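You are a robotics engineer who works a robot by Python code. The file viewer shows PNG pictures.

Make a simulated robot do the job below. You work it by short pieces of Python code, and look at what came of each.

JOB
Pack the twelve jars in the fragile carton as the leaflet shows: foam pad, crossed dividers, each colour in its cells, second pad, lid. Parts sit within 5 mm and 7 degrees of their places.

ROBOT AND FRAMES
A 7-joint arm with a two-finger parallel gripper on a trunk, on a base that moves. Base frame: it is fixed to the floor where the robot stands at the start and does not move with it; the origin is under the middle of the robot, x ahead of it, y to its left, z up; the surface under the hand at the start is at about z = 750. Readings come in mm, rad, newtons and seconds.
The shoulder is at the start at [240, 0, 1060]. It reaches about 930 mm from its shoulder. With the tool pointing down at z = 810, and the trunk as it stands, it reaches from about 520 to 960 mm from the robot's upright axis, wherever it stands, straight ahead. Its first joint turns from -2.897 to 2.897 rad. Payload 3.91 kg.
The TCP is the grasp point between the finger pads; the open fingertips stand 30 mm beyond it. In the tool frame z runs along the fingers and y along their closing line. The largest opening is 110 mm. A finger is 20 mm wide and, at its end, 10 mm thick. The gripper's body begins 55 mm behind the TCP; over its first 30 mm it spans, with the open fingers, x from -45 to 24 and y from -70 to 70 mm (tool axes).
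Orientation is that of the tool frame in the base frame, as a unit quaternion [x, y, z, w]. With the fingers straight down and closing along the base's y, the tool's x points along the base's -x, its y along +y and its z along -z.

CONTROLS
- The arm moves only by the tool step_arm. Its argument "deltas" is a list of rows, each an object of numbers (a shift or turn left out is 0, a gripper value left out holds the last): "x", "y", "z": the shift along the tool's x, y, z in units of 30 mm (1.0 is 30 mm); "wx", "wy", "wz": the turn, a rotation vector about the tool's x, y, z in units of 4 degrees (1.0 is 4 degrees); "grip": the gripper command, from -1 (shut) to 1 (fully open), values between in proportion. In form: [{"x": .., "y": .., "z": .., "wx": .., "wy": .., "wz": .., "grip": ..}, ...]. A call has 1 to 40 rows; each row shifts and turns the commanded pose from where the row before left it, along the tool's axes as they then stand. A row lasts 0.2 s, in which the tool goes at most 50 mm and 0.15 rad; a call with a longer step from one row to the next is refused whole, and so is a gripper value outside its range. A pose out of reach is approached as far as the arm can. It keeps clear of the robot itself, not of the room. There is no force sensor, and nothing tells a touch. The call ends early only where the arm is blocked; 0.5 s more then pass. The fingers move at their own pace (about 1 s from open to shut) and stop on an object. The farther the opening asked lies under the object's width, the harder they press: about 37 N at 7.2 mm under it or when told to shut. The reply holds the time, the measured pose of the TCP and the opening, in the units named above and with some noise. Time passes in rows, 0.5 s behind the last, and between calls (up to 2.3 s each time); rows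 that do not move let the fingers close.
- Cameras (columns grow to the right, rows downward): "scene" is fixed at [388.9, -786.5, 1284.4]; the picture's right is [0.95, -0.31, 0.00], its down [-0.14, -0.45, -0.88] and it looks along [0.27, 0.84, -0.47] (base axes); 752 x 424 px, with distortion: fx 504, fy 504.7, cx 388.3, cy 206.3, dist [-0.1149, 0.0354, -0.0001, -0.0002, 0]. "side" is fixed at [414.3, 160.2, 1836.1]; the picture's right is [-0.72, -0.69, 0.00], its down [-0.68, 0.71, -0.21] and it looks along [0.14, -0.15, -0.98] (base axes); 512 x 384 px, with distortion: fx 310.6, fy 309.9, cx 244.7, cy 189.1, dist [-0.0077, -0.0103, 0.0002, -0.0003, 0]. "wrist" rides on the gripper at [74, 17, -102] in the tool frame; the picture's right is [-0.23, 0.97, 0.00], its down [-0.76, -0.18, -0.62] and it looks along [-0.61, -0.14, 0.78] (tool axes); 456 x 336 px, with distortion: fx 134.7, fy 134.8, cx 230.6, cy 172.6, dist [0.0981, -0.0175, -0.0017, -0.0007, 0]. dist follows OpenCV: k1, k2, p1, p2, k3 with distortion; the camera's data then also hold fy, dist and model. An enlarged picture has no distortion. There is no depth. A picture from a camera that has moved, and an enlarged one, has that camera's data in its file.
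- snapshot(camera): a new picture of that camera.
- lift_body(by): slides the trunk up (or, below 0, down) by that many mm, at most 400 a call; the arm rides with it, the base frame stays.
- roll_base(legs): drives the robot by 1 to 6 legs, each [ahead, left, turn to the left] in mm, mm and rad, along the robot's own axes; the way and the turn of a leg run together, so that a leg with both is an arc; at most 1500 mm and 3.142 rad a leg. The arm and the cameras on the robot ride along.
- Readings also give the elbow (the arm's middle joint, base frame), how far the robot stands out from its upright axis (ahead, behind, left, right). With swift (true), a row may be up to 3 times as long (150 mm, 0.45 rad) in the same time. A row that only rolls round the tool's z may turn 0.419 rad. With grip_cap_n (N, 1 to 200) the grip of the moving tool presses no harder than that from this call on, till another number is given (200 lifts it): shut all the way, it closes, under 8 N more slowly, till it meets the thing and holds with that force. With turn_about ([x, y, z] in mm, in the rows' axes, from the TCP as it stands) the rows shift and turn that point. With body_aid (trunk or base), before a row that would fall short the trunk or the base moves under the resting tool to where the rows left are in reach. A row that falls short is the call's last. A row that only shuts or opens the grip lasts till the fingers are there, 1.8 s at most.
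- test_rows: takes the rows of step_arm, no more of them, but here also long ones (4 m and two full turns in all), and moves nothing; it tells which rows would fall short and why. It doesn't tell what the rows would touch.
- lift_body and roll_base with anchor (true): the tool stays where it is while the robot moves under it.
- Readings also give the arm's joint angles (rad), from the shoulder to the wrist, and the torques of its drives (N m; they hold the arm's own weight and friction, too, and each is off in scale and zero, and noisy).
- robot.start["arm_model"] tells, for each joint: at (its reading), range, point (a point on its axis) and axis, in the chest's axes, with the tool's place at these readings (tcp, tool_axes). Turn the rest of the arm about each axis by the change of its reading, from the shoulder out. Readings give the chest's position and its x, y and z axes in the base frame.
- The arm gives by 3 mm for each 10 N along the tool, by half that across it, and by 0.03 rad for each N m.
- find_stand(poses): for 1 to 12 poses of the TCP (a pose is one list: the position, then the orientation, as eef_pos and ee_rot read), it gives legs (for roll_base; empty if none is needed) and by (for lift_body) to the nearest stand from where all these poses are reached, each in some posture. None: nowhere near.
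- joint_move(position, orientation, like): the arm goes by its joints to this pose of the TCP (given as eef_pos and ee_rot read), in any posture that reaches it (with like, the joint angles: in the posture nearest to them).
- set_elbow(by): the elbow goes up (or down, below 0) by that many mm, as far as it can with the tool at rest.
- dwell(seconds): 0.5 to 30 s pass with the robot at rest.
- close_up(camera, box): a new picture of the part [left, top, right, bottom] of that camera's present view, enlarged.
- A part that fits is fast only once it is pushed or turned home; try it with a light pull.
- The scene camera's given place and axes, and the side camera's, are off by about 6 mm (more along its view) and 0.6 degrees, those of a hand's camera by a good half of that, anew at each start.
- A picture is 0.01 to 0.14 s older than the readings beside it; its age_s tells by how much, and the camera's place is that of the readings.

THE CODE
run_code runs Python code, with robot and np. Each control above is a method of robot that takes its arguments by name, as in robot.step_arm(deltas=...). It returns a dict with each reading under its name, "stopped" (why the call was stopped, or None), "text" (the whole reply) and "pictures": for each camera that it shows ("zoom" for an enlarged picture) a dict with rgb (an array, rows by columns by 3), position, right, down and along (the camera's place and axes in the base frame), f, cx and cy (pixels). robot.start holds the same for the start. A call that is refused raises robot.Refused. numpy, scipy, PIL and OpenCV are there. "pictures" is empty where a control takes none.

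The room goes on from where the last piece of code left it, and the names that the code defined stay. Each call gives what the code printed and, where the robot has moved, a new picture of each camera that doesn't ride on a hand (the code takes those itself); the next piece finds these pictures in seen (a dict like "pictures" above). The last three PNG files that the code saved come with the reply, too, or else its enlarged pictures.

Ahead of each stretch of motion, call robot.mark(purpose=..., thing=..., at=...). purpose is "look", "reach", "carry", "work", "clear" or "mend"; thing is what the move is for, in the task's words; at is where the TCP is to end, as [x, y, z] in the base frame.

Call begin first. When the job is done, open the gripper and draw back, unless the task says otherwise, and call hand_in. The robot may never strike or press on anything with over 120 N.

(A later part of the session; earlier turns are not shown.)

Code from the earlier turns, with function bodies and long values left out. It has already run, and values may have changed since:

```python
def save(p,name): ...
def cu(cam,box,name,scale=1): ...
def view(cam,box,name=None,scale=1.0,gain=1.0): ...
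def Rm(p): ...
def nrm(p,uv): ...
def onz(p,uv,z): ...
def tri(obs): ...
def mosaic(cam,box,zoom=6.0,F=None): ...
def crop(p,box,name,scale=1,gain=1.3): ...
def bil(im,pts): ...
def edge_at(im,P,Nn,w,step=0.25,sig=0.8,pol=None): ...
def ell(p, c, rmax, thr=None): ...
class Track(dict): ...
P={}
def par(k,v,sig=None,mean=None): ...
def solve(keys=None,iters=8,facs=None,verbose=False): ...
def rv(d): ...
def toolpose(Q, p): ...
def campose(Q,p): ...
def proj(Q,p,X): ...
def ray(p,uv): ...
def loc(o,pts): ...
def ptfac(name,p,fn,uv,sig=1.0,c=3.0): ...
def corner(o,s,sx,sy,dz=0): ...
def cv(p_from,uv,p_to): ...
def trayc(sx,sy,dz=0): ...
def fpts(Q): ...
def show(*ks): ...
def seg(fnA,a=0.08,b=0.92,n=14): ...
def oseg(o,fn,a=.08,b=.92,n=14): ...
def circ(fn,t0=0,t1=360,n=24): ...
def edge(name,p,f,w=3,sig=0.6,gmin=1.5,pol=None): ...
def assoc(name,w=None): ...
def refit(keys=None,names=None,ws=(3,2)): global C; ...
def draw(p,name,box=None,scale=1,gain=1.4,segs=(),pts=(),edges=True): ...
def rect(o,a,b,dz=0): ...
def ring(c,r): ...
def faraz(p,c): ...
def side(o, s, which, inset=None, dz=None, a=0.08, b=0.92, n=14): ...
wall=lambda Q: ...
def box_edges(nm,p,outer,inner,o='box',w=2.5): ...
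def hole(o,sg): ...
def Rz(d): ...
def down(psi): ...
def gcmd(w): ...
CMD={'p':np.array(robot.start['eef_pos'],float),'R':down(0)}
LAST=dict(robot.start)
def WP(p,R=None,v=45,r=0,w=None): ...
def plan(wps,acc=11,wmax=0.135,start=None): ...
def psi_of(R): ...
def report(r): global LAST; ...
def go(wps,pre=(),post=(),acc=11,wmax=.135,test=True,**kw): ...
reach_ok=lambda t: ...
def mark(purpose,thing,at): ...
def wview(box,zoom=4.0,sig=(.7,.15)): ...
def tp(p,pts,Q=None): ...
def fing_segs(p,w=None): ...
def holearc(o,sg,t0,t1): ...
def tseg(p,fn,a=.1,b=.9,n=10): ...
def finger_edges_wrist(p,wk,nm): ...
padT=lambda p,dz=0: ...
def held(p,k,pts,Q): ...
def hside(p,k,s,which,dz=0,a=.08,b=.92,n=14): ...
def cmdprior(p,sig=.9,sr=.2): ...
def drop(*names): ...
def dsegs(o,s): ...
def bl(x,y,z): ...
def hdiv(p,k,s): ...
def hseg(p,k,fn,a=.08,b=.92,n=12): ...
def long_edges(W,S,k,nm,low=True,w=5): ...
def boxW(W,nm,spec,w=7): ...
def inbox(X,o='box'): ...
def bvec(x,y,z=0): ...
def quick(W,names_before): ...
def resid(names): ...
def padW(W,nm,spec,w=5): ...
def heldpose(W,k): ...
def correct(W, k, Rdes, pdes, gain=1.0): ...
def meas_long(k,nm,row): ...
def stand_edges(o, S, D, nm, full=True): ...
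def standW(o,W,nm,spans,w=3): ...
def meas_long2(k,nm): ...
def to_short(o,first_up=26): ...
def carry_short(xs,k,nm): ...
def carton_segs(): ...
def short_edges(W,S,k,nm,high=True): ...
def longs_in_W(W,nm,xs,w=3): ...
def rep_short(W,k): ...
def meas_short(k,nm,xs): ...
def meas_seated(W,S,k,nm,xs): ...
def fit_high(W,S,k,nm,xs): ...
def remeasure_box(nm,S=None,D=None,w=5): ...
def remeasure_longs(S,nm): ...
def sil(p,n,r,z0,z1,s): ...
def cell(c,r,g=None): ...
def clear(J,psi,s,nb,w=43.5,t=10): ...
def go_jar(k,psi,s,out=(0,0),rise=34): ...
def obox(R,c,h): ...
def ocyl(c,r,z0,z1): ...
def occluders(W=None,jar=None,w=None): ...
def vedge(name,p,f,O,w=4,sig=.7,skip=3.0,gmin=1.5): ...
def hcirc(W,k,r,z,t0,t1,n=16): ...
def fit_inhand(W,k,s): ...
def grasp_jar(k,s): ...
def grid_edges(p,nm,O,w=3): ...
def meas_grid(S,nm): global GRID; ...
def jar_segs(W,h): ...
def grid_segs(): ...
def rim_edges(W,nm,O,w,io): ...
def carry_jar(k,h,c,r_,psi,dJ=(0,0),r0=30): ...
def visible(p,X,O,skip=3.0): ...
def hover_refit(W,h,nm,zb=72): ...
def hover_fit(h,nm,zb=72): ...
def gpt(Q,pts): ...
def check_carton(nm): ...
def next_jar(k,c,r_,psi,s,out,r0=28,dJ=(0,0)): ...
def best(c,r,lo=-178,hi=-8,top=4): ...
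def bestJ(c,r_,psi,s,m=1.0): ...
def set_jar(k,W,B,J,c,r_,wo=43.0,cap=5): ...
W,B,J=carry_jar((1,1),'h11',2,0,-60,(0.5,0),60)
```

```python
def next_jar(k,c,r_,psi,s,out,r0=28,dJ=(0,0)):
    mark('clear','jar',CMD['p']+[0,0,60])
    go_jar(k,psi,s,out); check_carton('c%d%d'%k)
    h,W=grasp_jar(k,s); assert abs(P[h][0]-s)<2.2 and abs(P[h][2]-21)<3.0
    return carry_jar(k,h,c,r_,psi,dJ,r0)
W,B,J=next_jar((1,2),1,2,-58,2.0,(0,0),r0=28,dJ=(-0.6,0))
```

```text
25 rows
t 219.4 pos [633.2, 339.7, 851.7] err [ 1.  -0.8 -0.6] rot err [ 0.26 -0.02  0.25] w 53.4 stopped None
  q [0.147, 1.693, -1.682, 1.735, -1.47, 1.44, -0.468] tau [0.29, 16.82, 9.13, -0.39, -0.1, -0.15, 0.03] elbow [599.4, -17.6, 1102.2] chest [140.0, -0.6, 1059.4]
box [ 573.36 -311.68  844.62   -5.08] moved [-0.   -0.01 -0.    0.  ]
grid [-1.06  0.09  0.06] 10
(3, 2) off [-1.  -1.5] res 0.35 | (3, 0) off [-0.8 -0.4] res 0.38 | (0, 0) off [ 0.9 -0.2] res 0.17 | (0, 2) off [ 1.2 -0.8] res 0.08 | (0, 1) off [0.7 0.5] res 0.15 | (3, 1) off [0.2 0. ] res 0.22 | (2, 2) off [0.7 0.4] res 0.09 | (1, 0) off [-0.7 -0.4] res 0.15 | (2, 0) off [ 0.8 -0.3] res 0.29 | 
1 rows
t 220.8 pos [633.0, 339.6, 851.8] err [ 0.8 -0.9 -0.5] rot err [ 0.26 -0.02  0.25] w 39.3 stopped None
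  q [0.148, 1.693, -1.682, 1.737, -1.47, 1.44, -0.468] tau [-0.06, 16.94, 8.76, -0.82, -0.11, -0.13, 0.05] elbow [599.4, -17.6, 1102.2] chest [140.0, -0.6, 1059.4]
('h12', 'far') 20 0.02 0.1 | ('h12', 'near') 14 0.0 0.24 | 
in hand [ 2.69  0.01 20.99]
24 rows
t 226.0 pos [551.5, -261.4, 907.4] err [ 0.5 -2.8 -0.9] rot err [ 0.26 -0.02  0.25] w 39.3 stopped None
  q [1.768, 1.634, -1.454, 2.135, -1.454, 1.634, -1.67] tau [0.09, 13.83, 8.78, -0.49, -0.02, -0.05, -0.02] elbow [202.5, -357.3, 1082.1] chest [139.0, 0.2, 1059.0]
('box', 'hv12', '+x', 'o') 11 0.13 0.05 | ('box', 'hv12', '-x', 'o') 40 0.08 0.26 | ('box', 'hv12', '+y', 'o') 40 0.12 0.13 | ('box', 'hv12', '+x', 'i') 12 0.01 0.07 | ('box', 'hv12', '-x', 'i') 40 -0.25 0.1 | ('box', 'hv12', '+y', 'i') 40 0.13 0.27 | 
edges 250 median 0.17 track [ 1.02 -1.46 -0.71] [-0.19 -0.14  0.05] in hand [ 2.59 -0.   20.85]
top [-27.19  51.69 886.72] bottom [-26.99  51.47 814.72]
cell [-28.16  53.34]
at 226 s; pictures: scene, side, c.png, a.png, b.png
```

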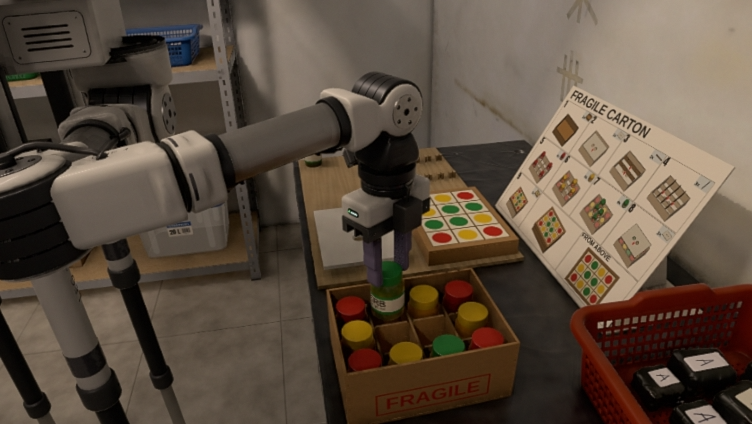

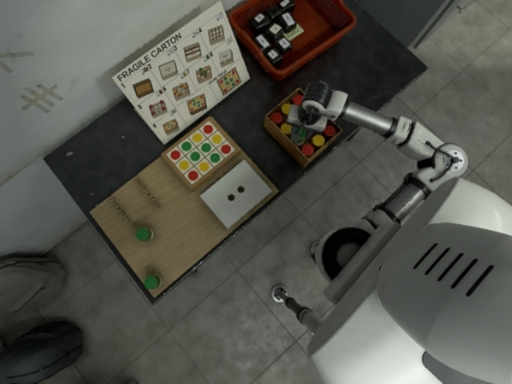

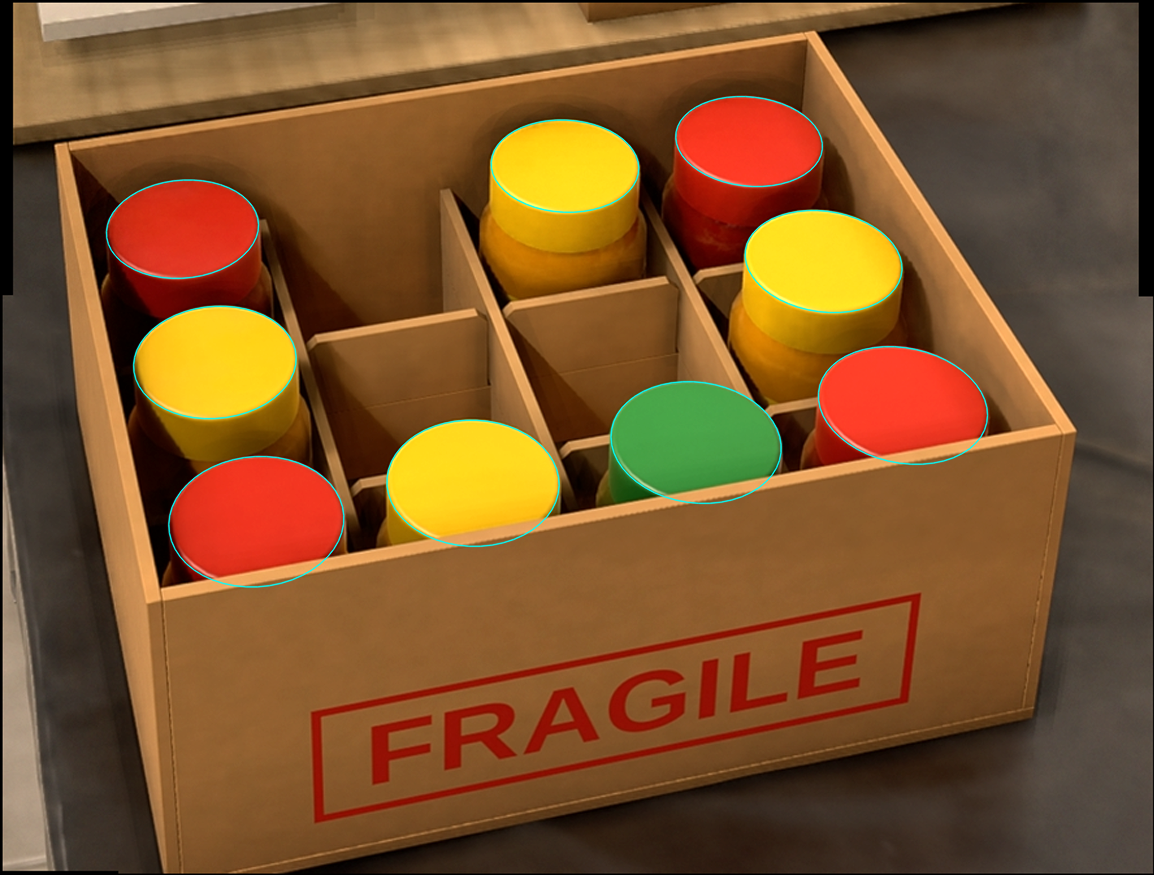

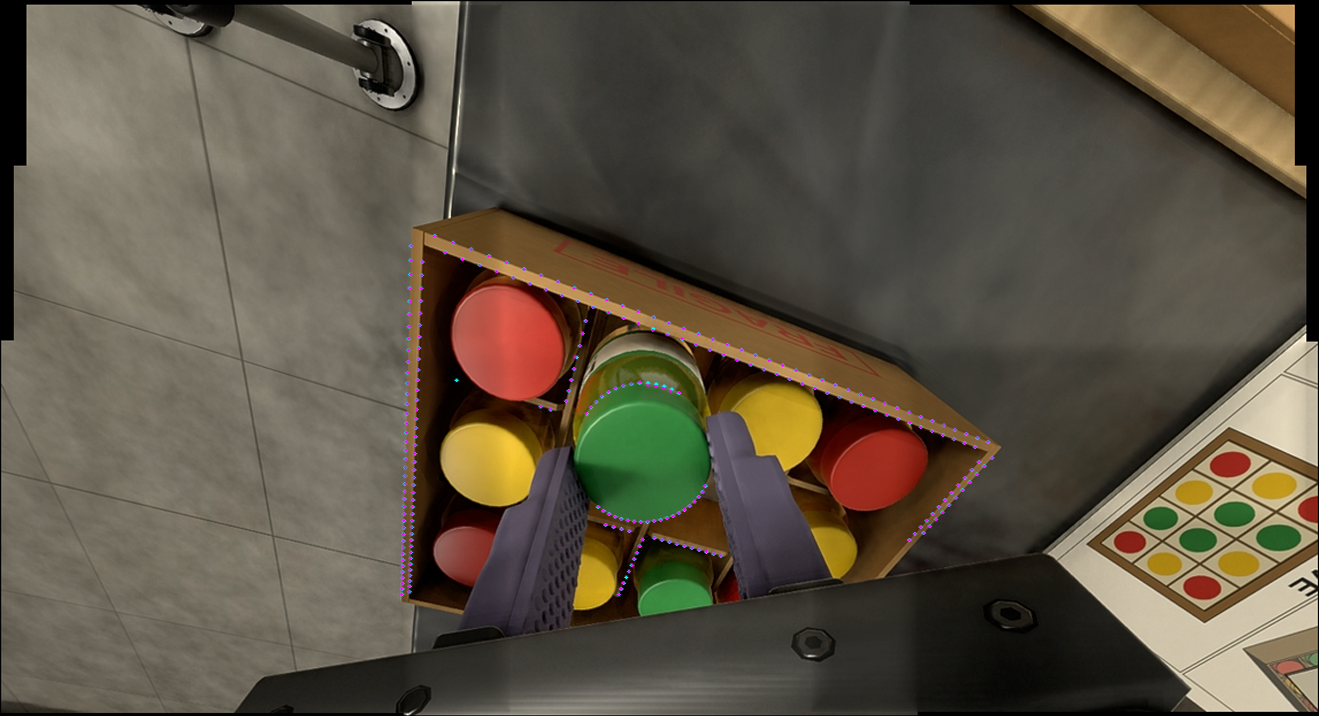

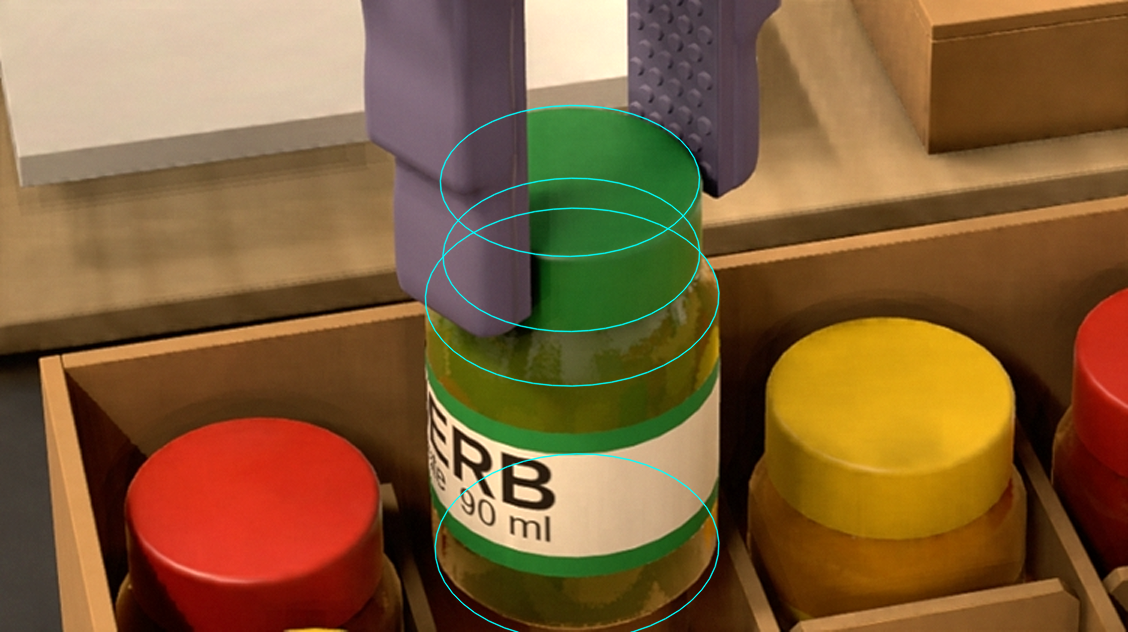

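```python
set_jar((1,2),W,B,bestJ(1,2,-58,P['h12'][0]),1,2)
```

```text
dJ (np.float64(-1.0), np.float64(0.25)) clear 0.68
corr [-1.12  1.85  0.  ]
7 rows
t 227.9 pos [550.2, -256.0, 854.7] err [ 0.4  0.7 -0.9] rot err [ 0.26 -0.02  0.25] w 39.3 stopped None
  q [1.772, 1.574, -1.569, 2.155, -1.566, 1.567, -1.658] tau [-0.61, 13.61, 8.49, -0.32, -0.03, -0.07, -0.03] elbow [204.1, -358.5, 1060.8] chest [139.0, 0.2, 1059.0]
1 rows
t 228.9 pos [550.2, -256.2, 854.5] err [ 0.4  0.5 -1.1] rot err [0.   0.   0.15] w 50.0 stopped None
  q [1.77, 1.576, -1.569, 2.154, -1.566, 1.569, -1.658] tau [-0.41, 13.78, 8.3, 0.17, -0.05, -0.11, 0.04] elbow [204.1, -358.5, 1060.8] chest [138.9, 0.2, 1059.0]
at 229 s; pictures: scene, side, a.png, b.png
```

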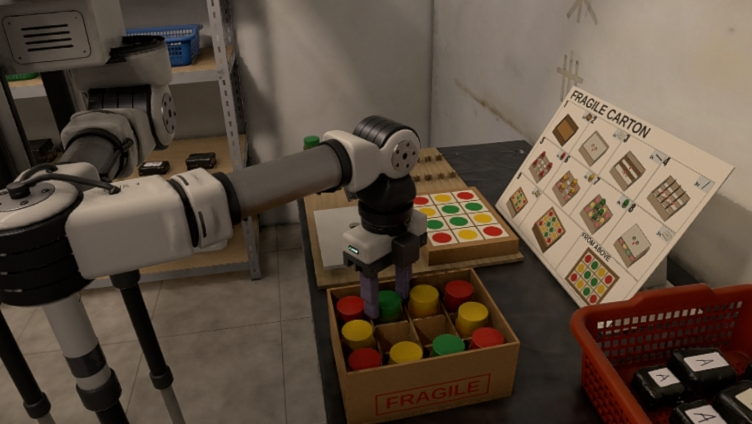

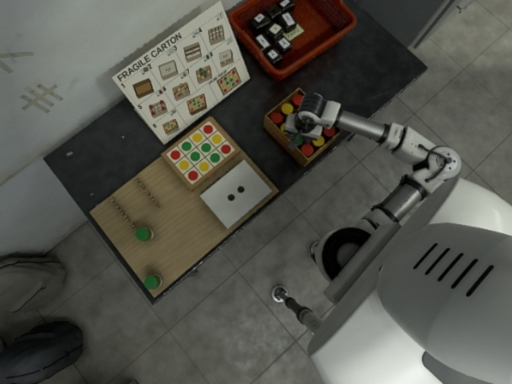

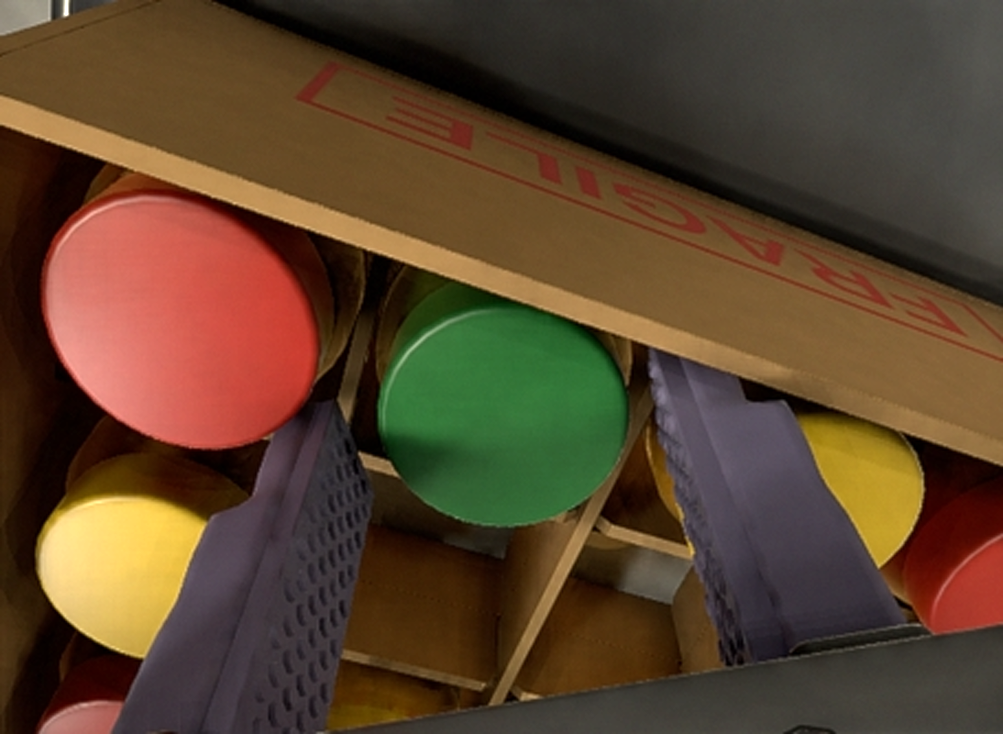

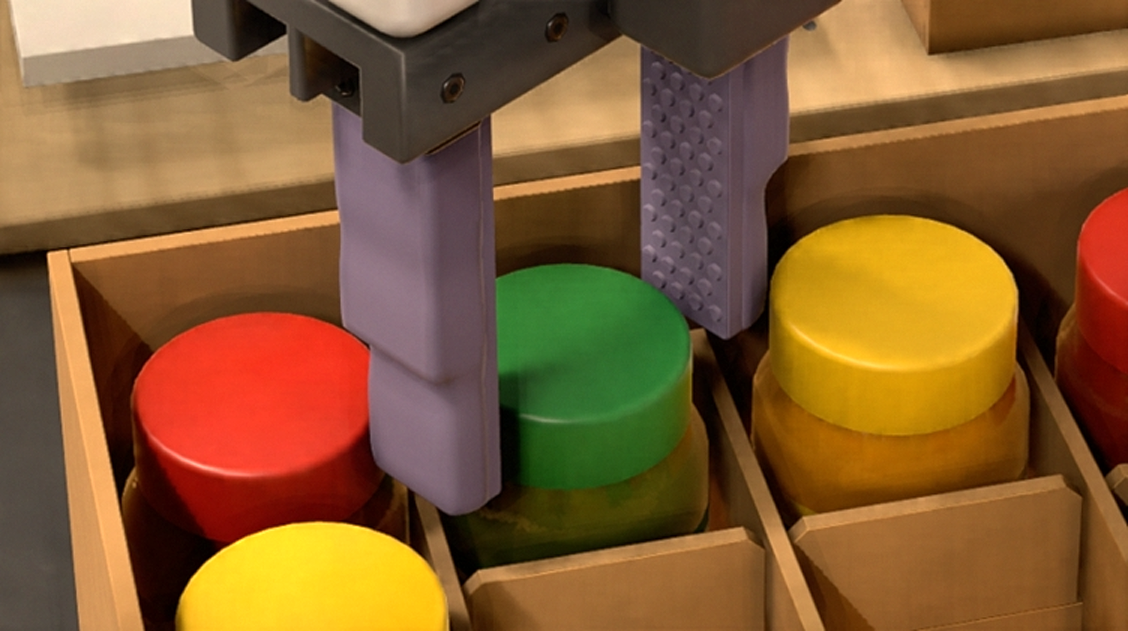

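```python
r=robot.snapshot(camera='scene'); print({k:v for k,v in r.items() if k not in('pictures','text')})
S=check_carton('x1')
```

```text
{'stopped': None, 'taken': ''}
box [ 573.86 -311.1   844.62   -5.38] moved [ 0.5   0.57  0.   -0.29]
grid [-1.06  0.08  0.05] 10
(3, 2) off [-1.  -1.4] res 0.26 | (3, 0) off [-0.6 -0.4] res 0.19 | (0, 0) off [ 1.  -0.2] res 0.18 | (0, 2) off [ 1.  -0.9] res 0.24 | (0, 1) off [0.7 0.5] res 0.14 | (3, 1) off [0.3 0. ] res 0.16 | (2, 2) off [0.7 0.4] res 0.11 | (1, 0) off [-0.6 -0.4] res 0.11 | (2, 0) off [ 0.8 -0.2] res 0.15 | (1, 2) off [-1.5  0.1] res 0.21 |
at 229 s; pictures: c.png
```

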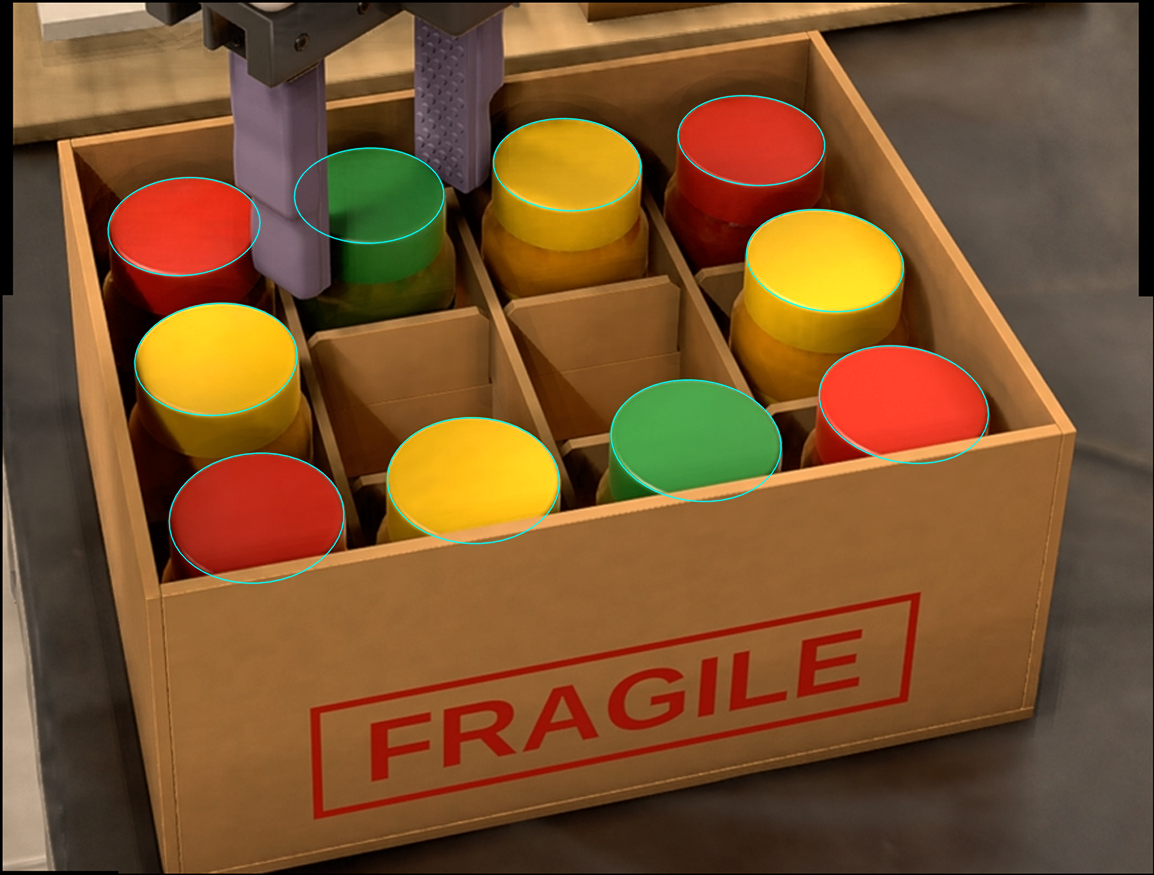

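```python
Wn=wview([150,80,310,200],4.0); cmdprior(Wn)
draw(Wn,'a.png',scale=1.5,gain=1.4,segs=fing_segs(Wn,50.0))
```

```text
at 229 s; pictures: a.png
```

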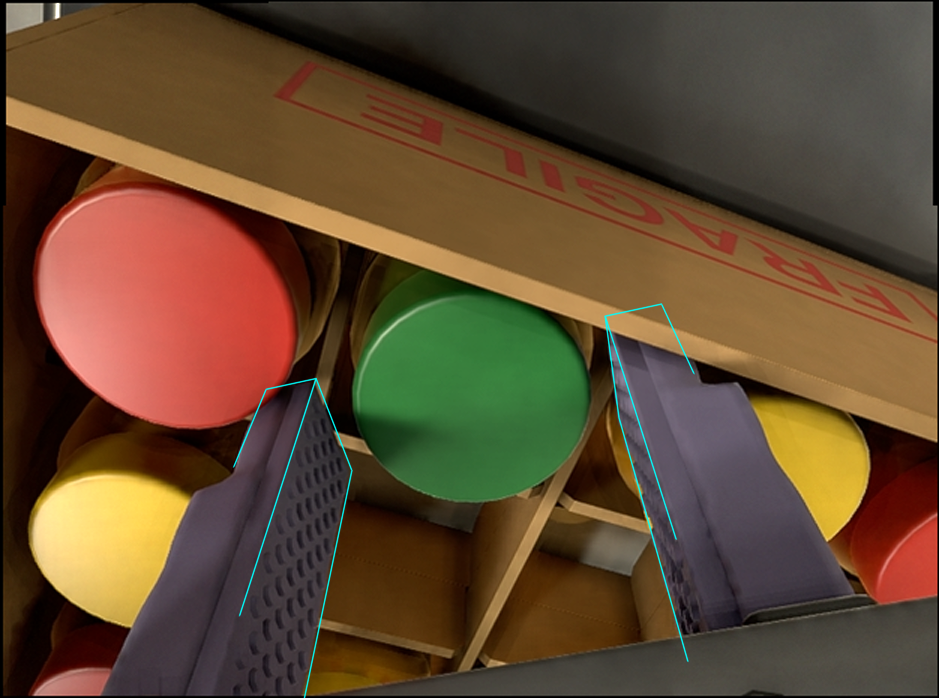

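```python
W,B,J=next_jar((2,2),2,1,-48,0.0,(0.3,-1.6),r0=45)
```

```text
22 rows
t 233.9 pos [702.1, 334.7, 852.0] err [ 1.2 -0.4 -0.3] rot err [ 0.05  0.1  -0.37] w 53.1 stopped None
  q [0.129, 1.658, -1.672, 1.52, -1.477, 1.473, -0.822] tau [-0.56, 18.16, 8.94, -0.71, -0.08, -0.11, 0.01] elbow [600.5, -9.7, 1090.4] chest [140.2, 0.7, 1060.5]
box [ 573.86 -311.1   844.62   -5.38] moved [-0.    0.01 -0.   -0.  ]
grid [-1.04  0.09  0.06] 10
(3, 2) off [-1.1 -1.5] res 0.36 | (3, 0) off [-0.8 -0.4] res 0.36 | (0, 0) off [ 0.9 -0.2] res 0.15 | (0, 2) off [ 1.2 -0.8] res 0.09 | (0, 1) off [0.7 0.5] res 0.15 | (3, 1) off [ 0.2 -0. ] res 0.19 | (2, 2) off [0.6 0.3] res 0.09 | (1, 0) off [-0.8 -0.4] res 0.21 | (2, 0) off [ 0.8 -0.3] res 0.32 | (1, 2) off [-1.4  0.1] res 0.08 | 
1 rows
t 235.0 pos [702.1, 334.7, 852.1] err [ 1.2 -0.4 -0.2] rot err [0.1  0.2  0.04] w 40.0 stopped None
  q [0.129, 1.658, -1.672, 1.52, -1.477, 1.473, -0.833] tau [-0.12, 18.47, 9.02, -0.62, -0.04, -0.13, -0.02] elbow [600.5, -9.7, 1090.4] chest [140.1, 0.7, 1060.5]
('h22', 'far') 20 -0.0 0.1 | ('h22', 'near') 14 -0.07 0.24 | 
in hand [ 1.11  0.03 20.52]
25 rows
t 240.4 pos [599.3, -314.3, 907.6] err [-0.3  0.1 -0.2] rot err [0.1  0.2  0.04] w 40.0 stopped None
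  q [1.656, 1.606, -1.463, 1.878, -1.503, 1.667, -1.986] tau [-0.48, 15.46, 9.3, -0.09, -0.09, -0.12, 0.04] elbow [244.7, -362.7, 1075.2] chest [140.2, 0.6, 1060.1]
('box', 'hv22', '+x', 'o') 19 0.08 0.07 | ('box', 'hv22', '-x', 'o') 28 0.17 0.21 | ('box', 'hv22', '+y', 'o') 24 0.46 0.2 | ('box', 'hv22', '-y', 'o') 20 0.31 0.19 | ('box', 'hv22', '+x', 'i') 18 -0.09 0.05 | ('box', 'hv22', '-x', 'i') 29 -0.64 0.11 | ('box', 'hv22', '+y', 'i') 26 0.51 0.23 | ('box', 'hv22', '-y', 'i') 21 0.37 0.09 | 
edges 313 median 0.34 track [ 1.08 -0.5  -0.86] [-0.22 -0.14  0.14] in hand [ 1.13  0.04 20.29]
top [ 26.36  -0.47 886.67] bottom [ 26.56  -0.73 814.67]
cell [25.46  0.09]
at 240 s; pictures: scene, side, c.png, a.png, b.png
```

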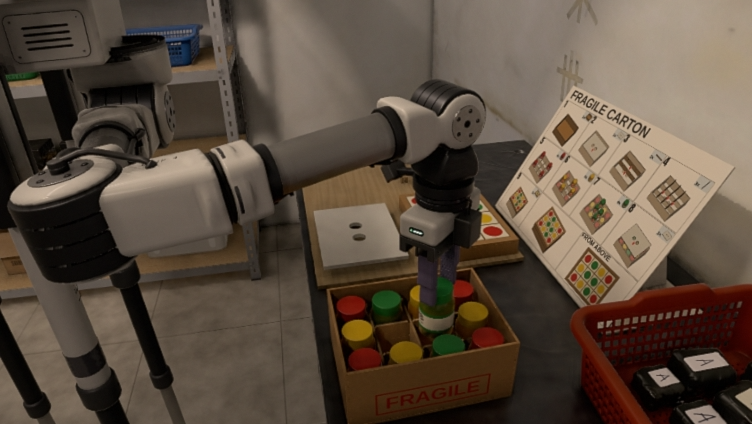

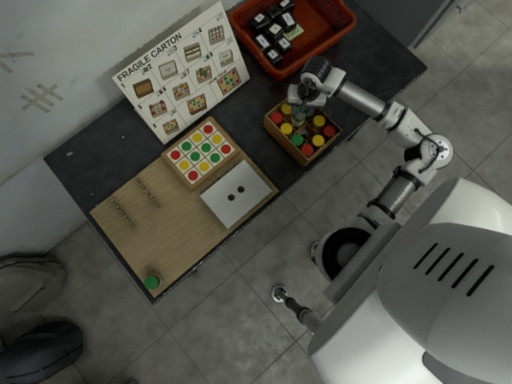

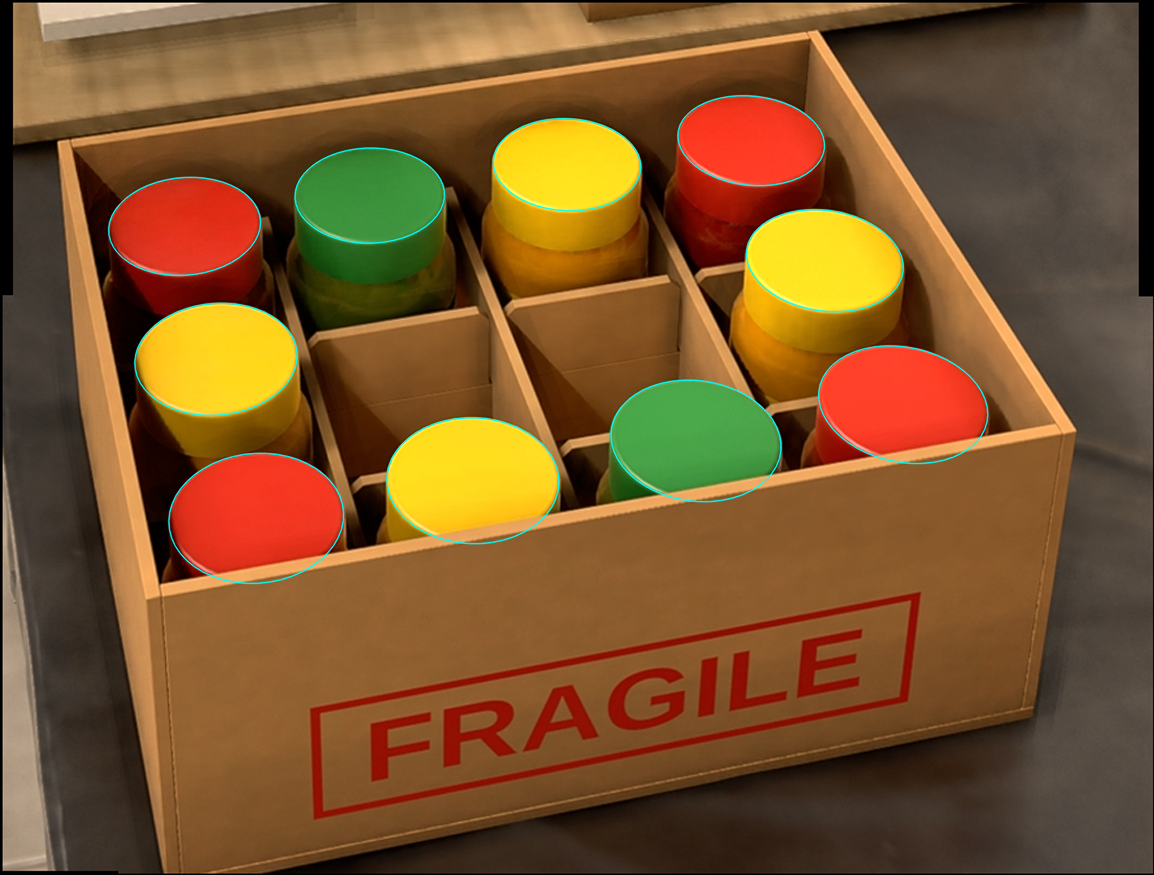

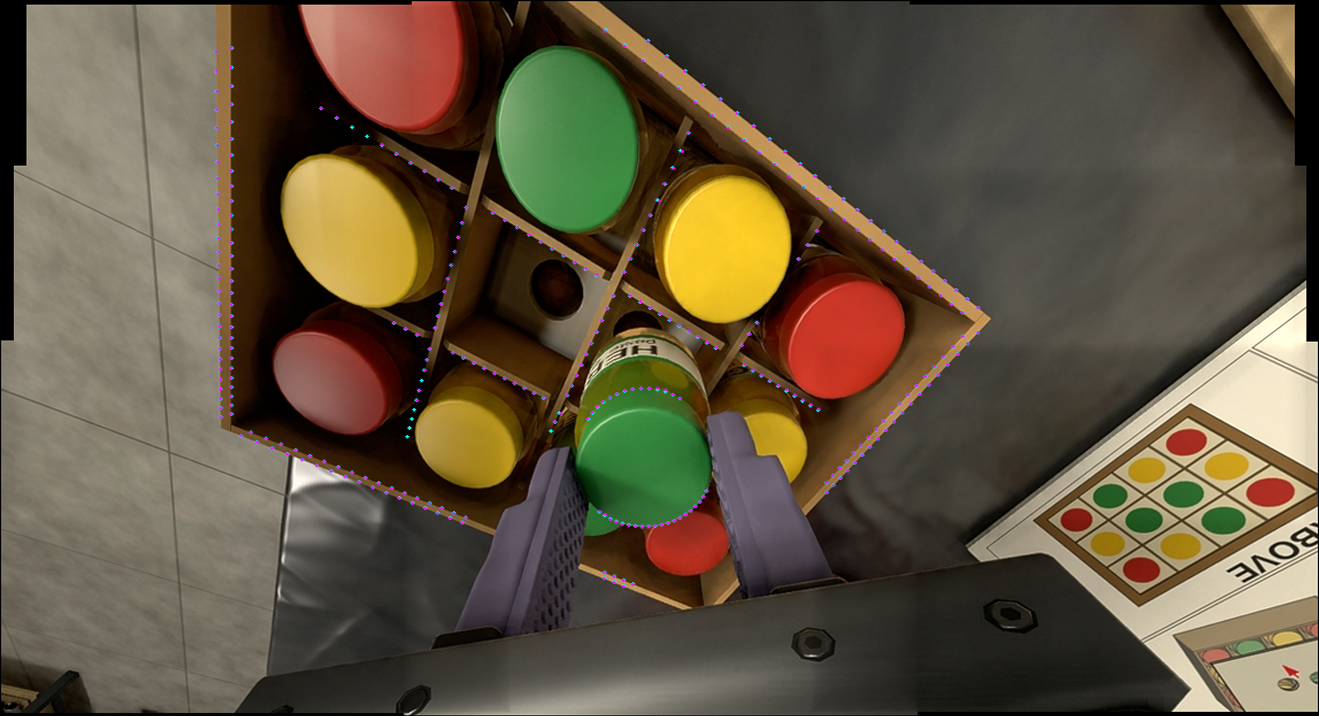

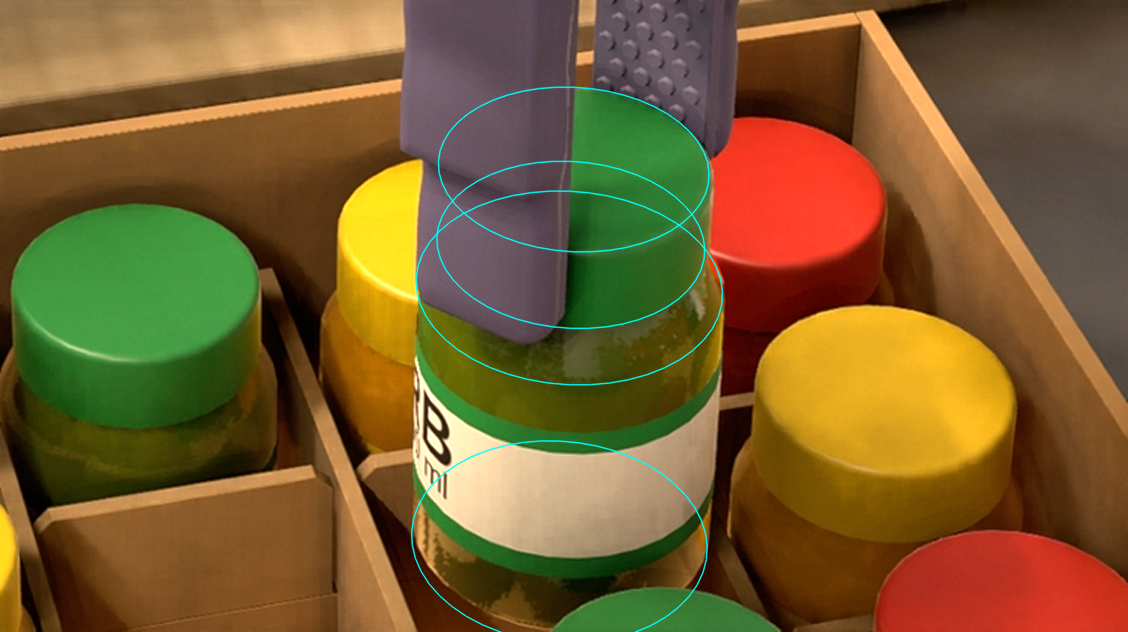

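```python
set_jar((2,2),W,B,cell(2,1),2,1,wo=48,cap=20)
assert 45<LAST['gripper_width']<55
W,B,J=next_jar((0,3),1,1,-48,0.0,(0,0),r0=60)
```

```text
corr [-0.75  0.8   0.  ]
7 rows
t 242.0 pos [599.9, -316.0, 854.7] err [ 1.1 -2.4 -0.5] rot err [0.1  0.2  0.04] w 40.0 stopped None
  q [1.663, 1.545, -1.552, 1.89, -1.588, 1.599, -1.988] tau [-0.64, 15.54, 9.23, 0.11, -0.13, -0.16, 0.05] elbow [239.7, -360.7, 1050.4] chest [140.2, 0.7, 1060.1]
1 rows
t 242.8 pos [600.0, -316.0, 854.6] err [ 1.2 -2.4 -0.6] rot err [0.1  0.2  0.04] w 47.9 stopped None
  q [1.663, 1.545, -1.552, 1.888, -1.588, 1.599, -1.988] tau [-0.24, 15.75, 8.67, 0.28, -0.02, -0.04, 0.0] elbow [239.7, -360.7, 1050.4] chest [140.1, 0.7, 1060.1]
25 rows
t 248.3 pos [569.6, 418.8, 851.8] err [ 0.7 -0.3 -0.5] rot err [0.1  0.2  0.04] w 52.7 stopped None
  q [-0.072, 1.686, -1.684, 1.679, -1.466, 1.445, -0.478] tau [-0.22, 16.81, 8.71, -0.99, -0.12, -0.18, -0.02] elbow [594.4, 59.4, 1097.2] chest [139.8, 0.1, 1061.5]
box [ 573.86 -311.11  844.62   -5.38] moved [-0.   -0.01 -0.   -0.  ]
grid [-1.04  0.1   0.07] 9
(3, 2) off [-1.1 -1.5] res 0.38 | (3, 0) off [-0.8 -0.4] res 0.33 | (0, 0) off [ 0.9 -0.2] res 0.14 | (0, 2) off [ 1.2 -0.8] res 0.07 | (0, 1) off [0.7 0.5] res 0.15 | (3, 1) off [ 0.2 -0. ] res 0.22 | (2, 2) off [0.6 0.3] res 0.07 | (1, 0) off [-0.7 -0.4] res 0.2 | (2, 0) off [ 0.8 -0.2] res 0.14 | (1, 2) off [-1.3  0.1] res 0.06 | (2, 1) off [ 0.8 -1.7] res 0.15 | 
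1 rows
t 249.4 pos [569.5, 418.8, 851.7] err [ 0.6 -0.3 -0.6] rot err [0.1  0.2  0.04] w 39.9 stopped None
  q [-0.07, 1.684, -1.684, 1.679, -1.466, 1.445, -0.476] tau [-0.15, 17.47, 8.85, -0.56, -0.08, -0.15, 0.04] elbow [594.4, 59.4, 1097.2] chest [139.8, 0.1, 1061.5]
('h03', 'far') 20 0.02 0.12 | ('h03', 'near') 14 0.04 0.53 | 
in hand [ 0.72 -0.03 20.92]
26 rows
t 255.0 pos [545.6, -309.3, 907.9] err [-1.  -0.2 -0.3] rot err [0.1  0.2  0.04] w 40.2 stopped None
  q [1.806, 1.613, -1.456, 2.032, -1.482, 1.658, -1.983] tau [-0.52, 14.72, 9.13, -0.78, -0.03, -0.06, 0.03] elbow [189.4, -354.6, 1079.4] chest [140.3, 0.0, 1060.1]
('box', 'hv03', '+x', 'o') 18 0.13 0.04 | ('box', 'hv03', '-x', 'o') 36 0.12 0.19 | ('box', 'hv03', '+y', 'o') 35 0.33 0.07 | ('box', 'hv03', '-y', 'o') 9 0.29 0.09 | ('box', 'hv03', '+x', 'i') 18 -0.05 0.05 | ('box', 'hv03', '-x', 'i') 37 -0.27 0.09 | ('box', 'hv03', '+y', 'i') 37 0.34 0.07 | ('box', 'hv03', '-y', 'i') 10 0.32 0.03 | 
edges 302 median 0.29 track [ 0.33 -0.53 -1.15] [-0.24  0.04  0.11] in hand [ 0.71 -0.01 20.71]
top [-27.47  -0.63 886.35] bottom [-27.49  -0.94 814.35]
cell [-27.54   0.1 ]
at 255 s; pictures: scene, side, c.png, a.png, b.png
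```

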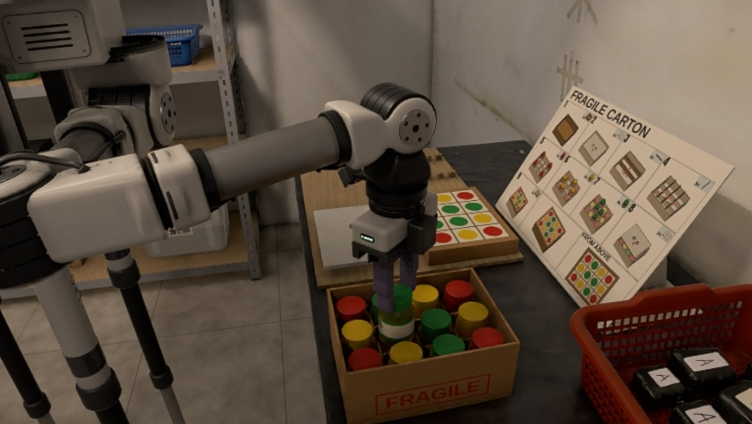

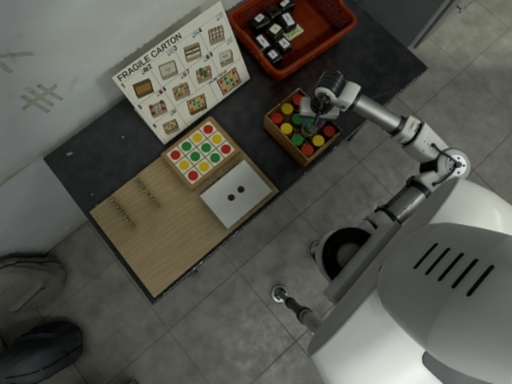

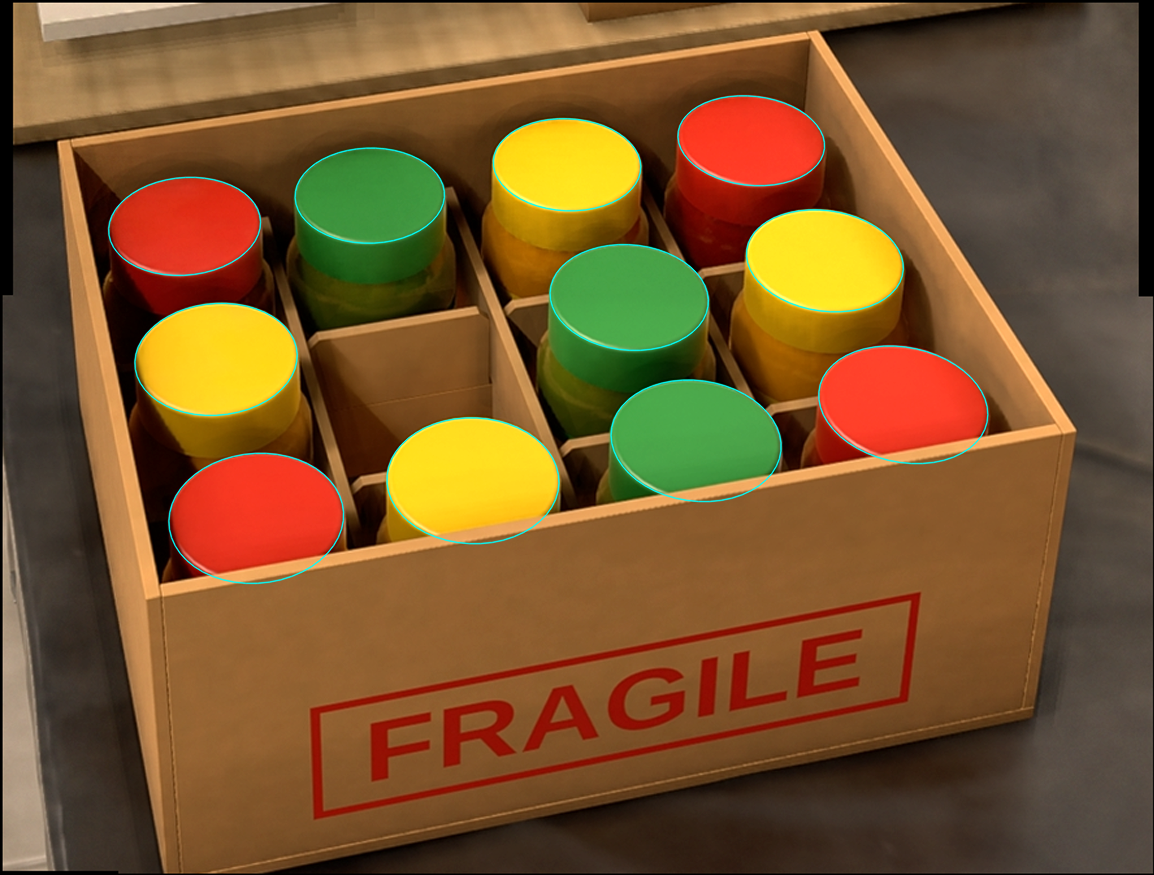

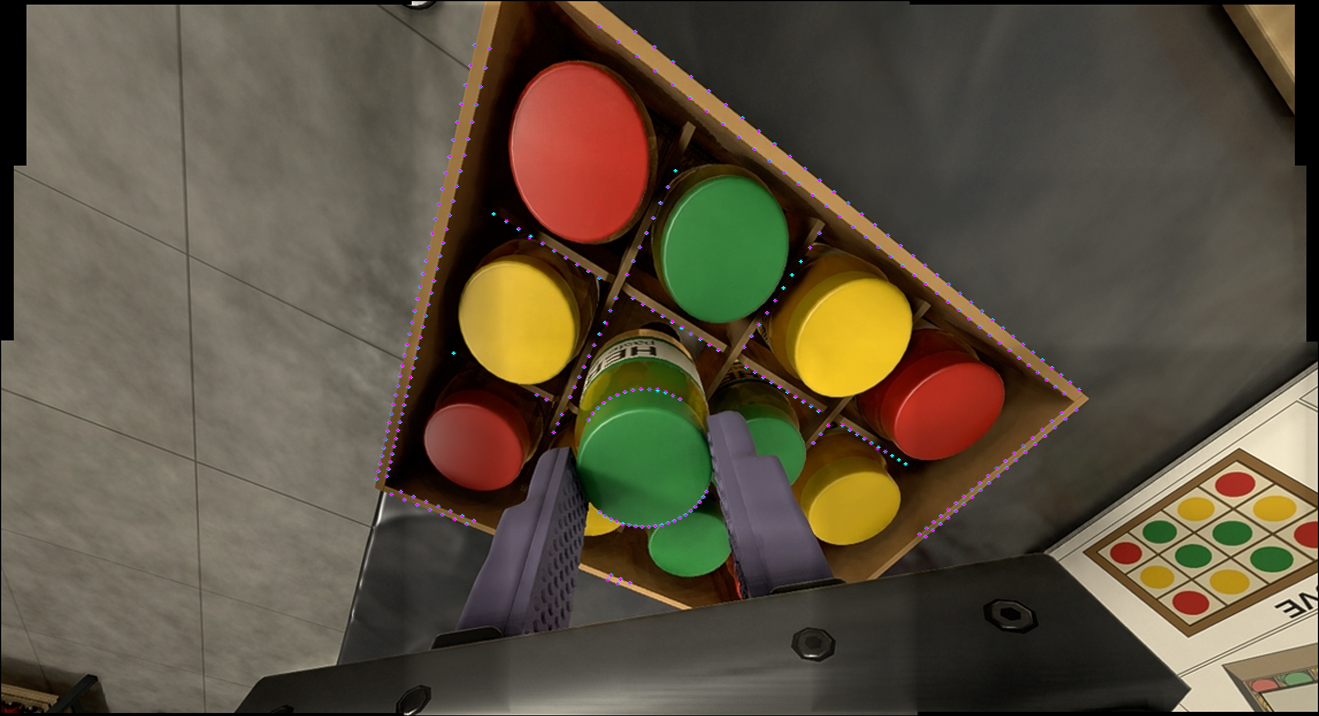

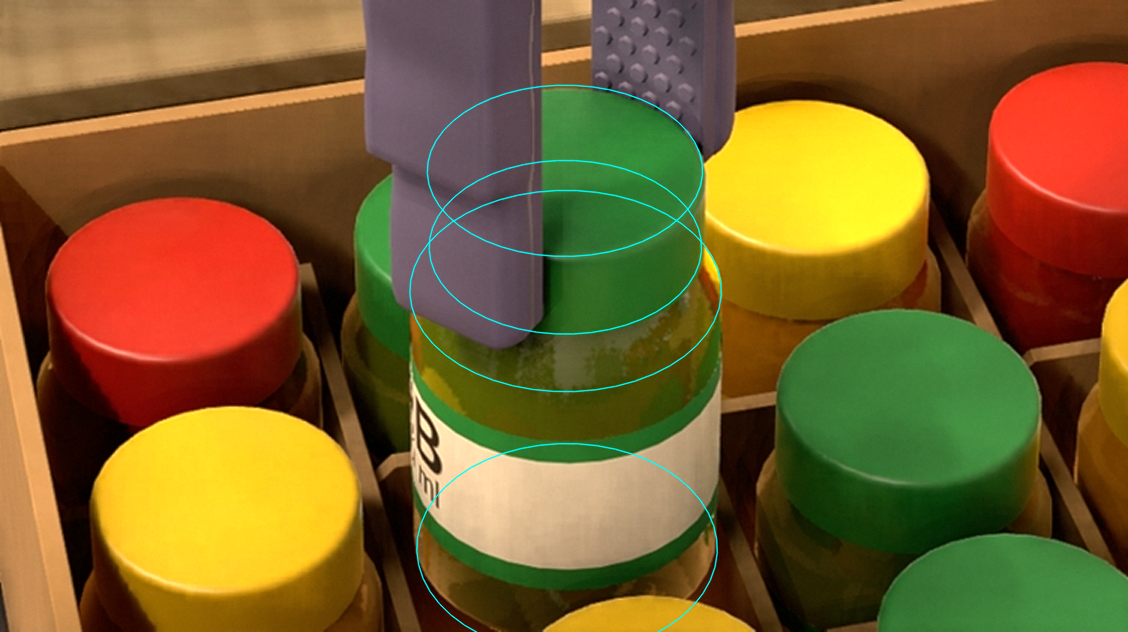

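```python
set_jar((0,3),W,B,cell(1,1),1,1,wo=48,cap=20)
print({k:P[k].round(2) for k in ('pad2','padS','lid','lidS','boxS','trayS','tray') if k in P})
```

```text
corr [0.08 0.91 0.  ]
7 rows
t 256.7 pos [546.9, -309.1, 855.2] err [ 0.2 -0.9 -0.7] rot err [0.15 0.31 0.04] w 40.2 stopped None
  q [1.81, 1.553, -1.56, 2.042, -1.58, 1.592, -1.983] tau [0.22, 14.88, 8.83, 0.62, -0.1, -0.2, 0.07] elbow [186.9, -361.2, 1056.9] chest [140.2, 0.1, 1060.1]
1 rows
t 257.5 pos [546.9, -309.0, 855.2] err [ 0.2 -0.8 -0.7] rot err [0.1  0.2  0.04] w 47.8 stopped None
  q [1.81, 1.553, -1.56, 2.042, -1.581, 1.592, -1.983] tau [-0.41, 14.76, 8.67, 0.25, 0.0, -0.03, 0.01] elbow [186.9, -361.2, 1056.9] chest [140.2, 0.1, 1060.1]
{'pad2': array([580.37,  21.3 , 780.59,  -5.88]), 'padS': array([151.16, 204.25,   7.25,  44.06,  12.98]), 'lid': array([774.46,   0.78, 790.95,  -5.87]), 'lidS': array([172.06, 225.13,  32.45,  50.04,  50.04,  18.08]), 'boxS': array([217.17, 164.22,  94.65,   3.39]), 'trayS': array([379.03, 561.11,   6.82]), 'tray': array([477.78, -95.4 , 758.28,  -5.84])}
at 258 s; pictures: scene, side, a.png, b.png
```

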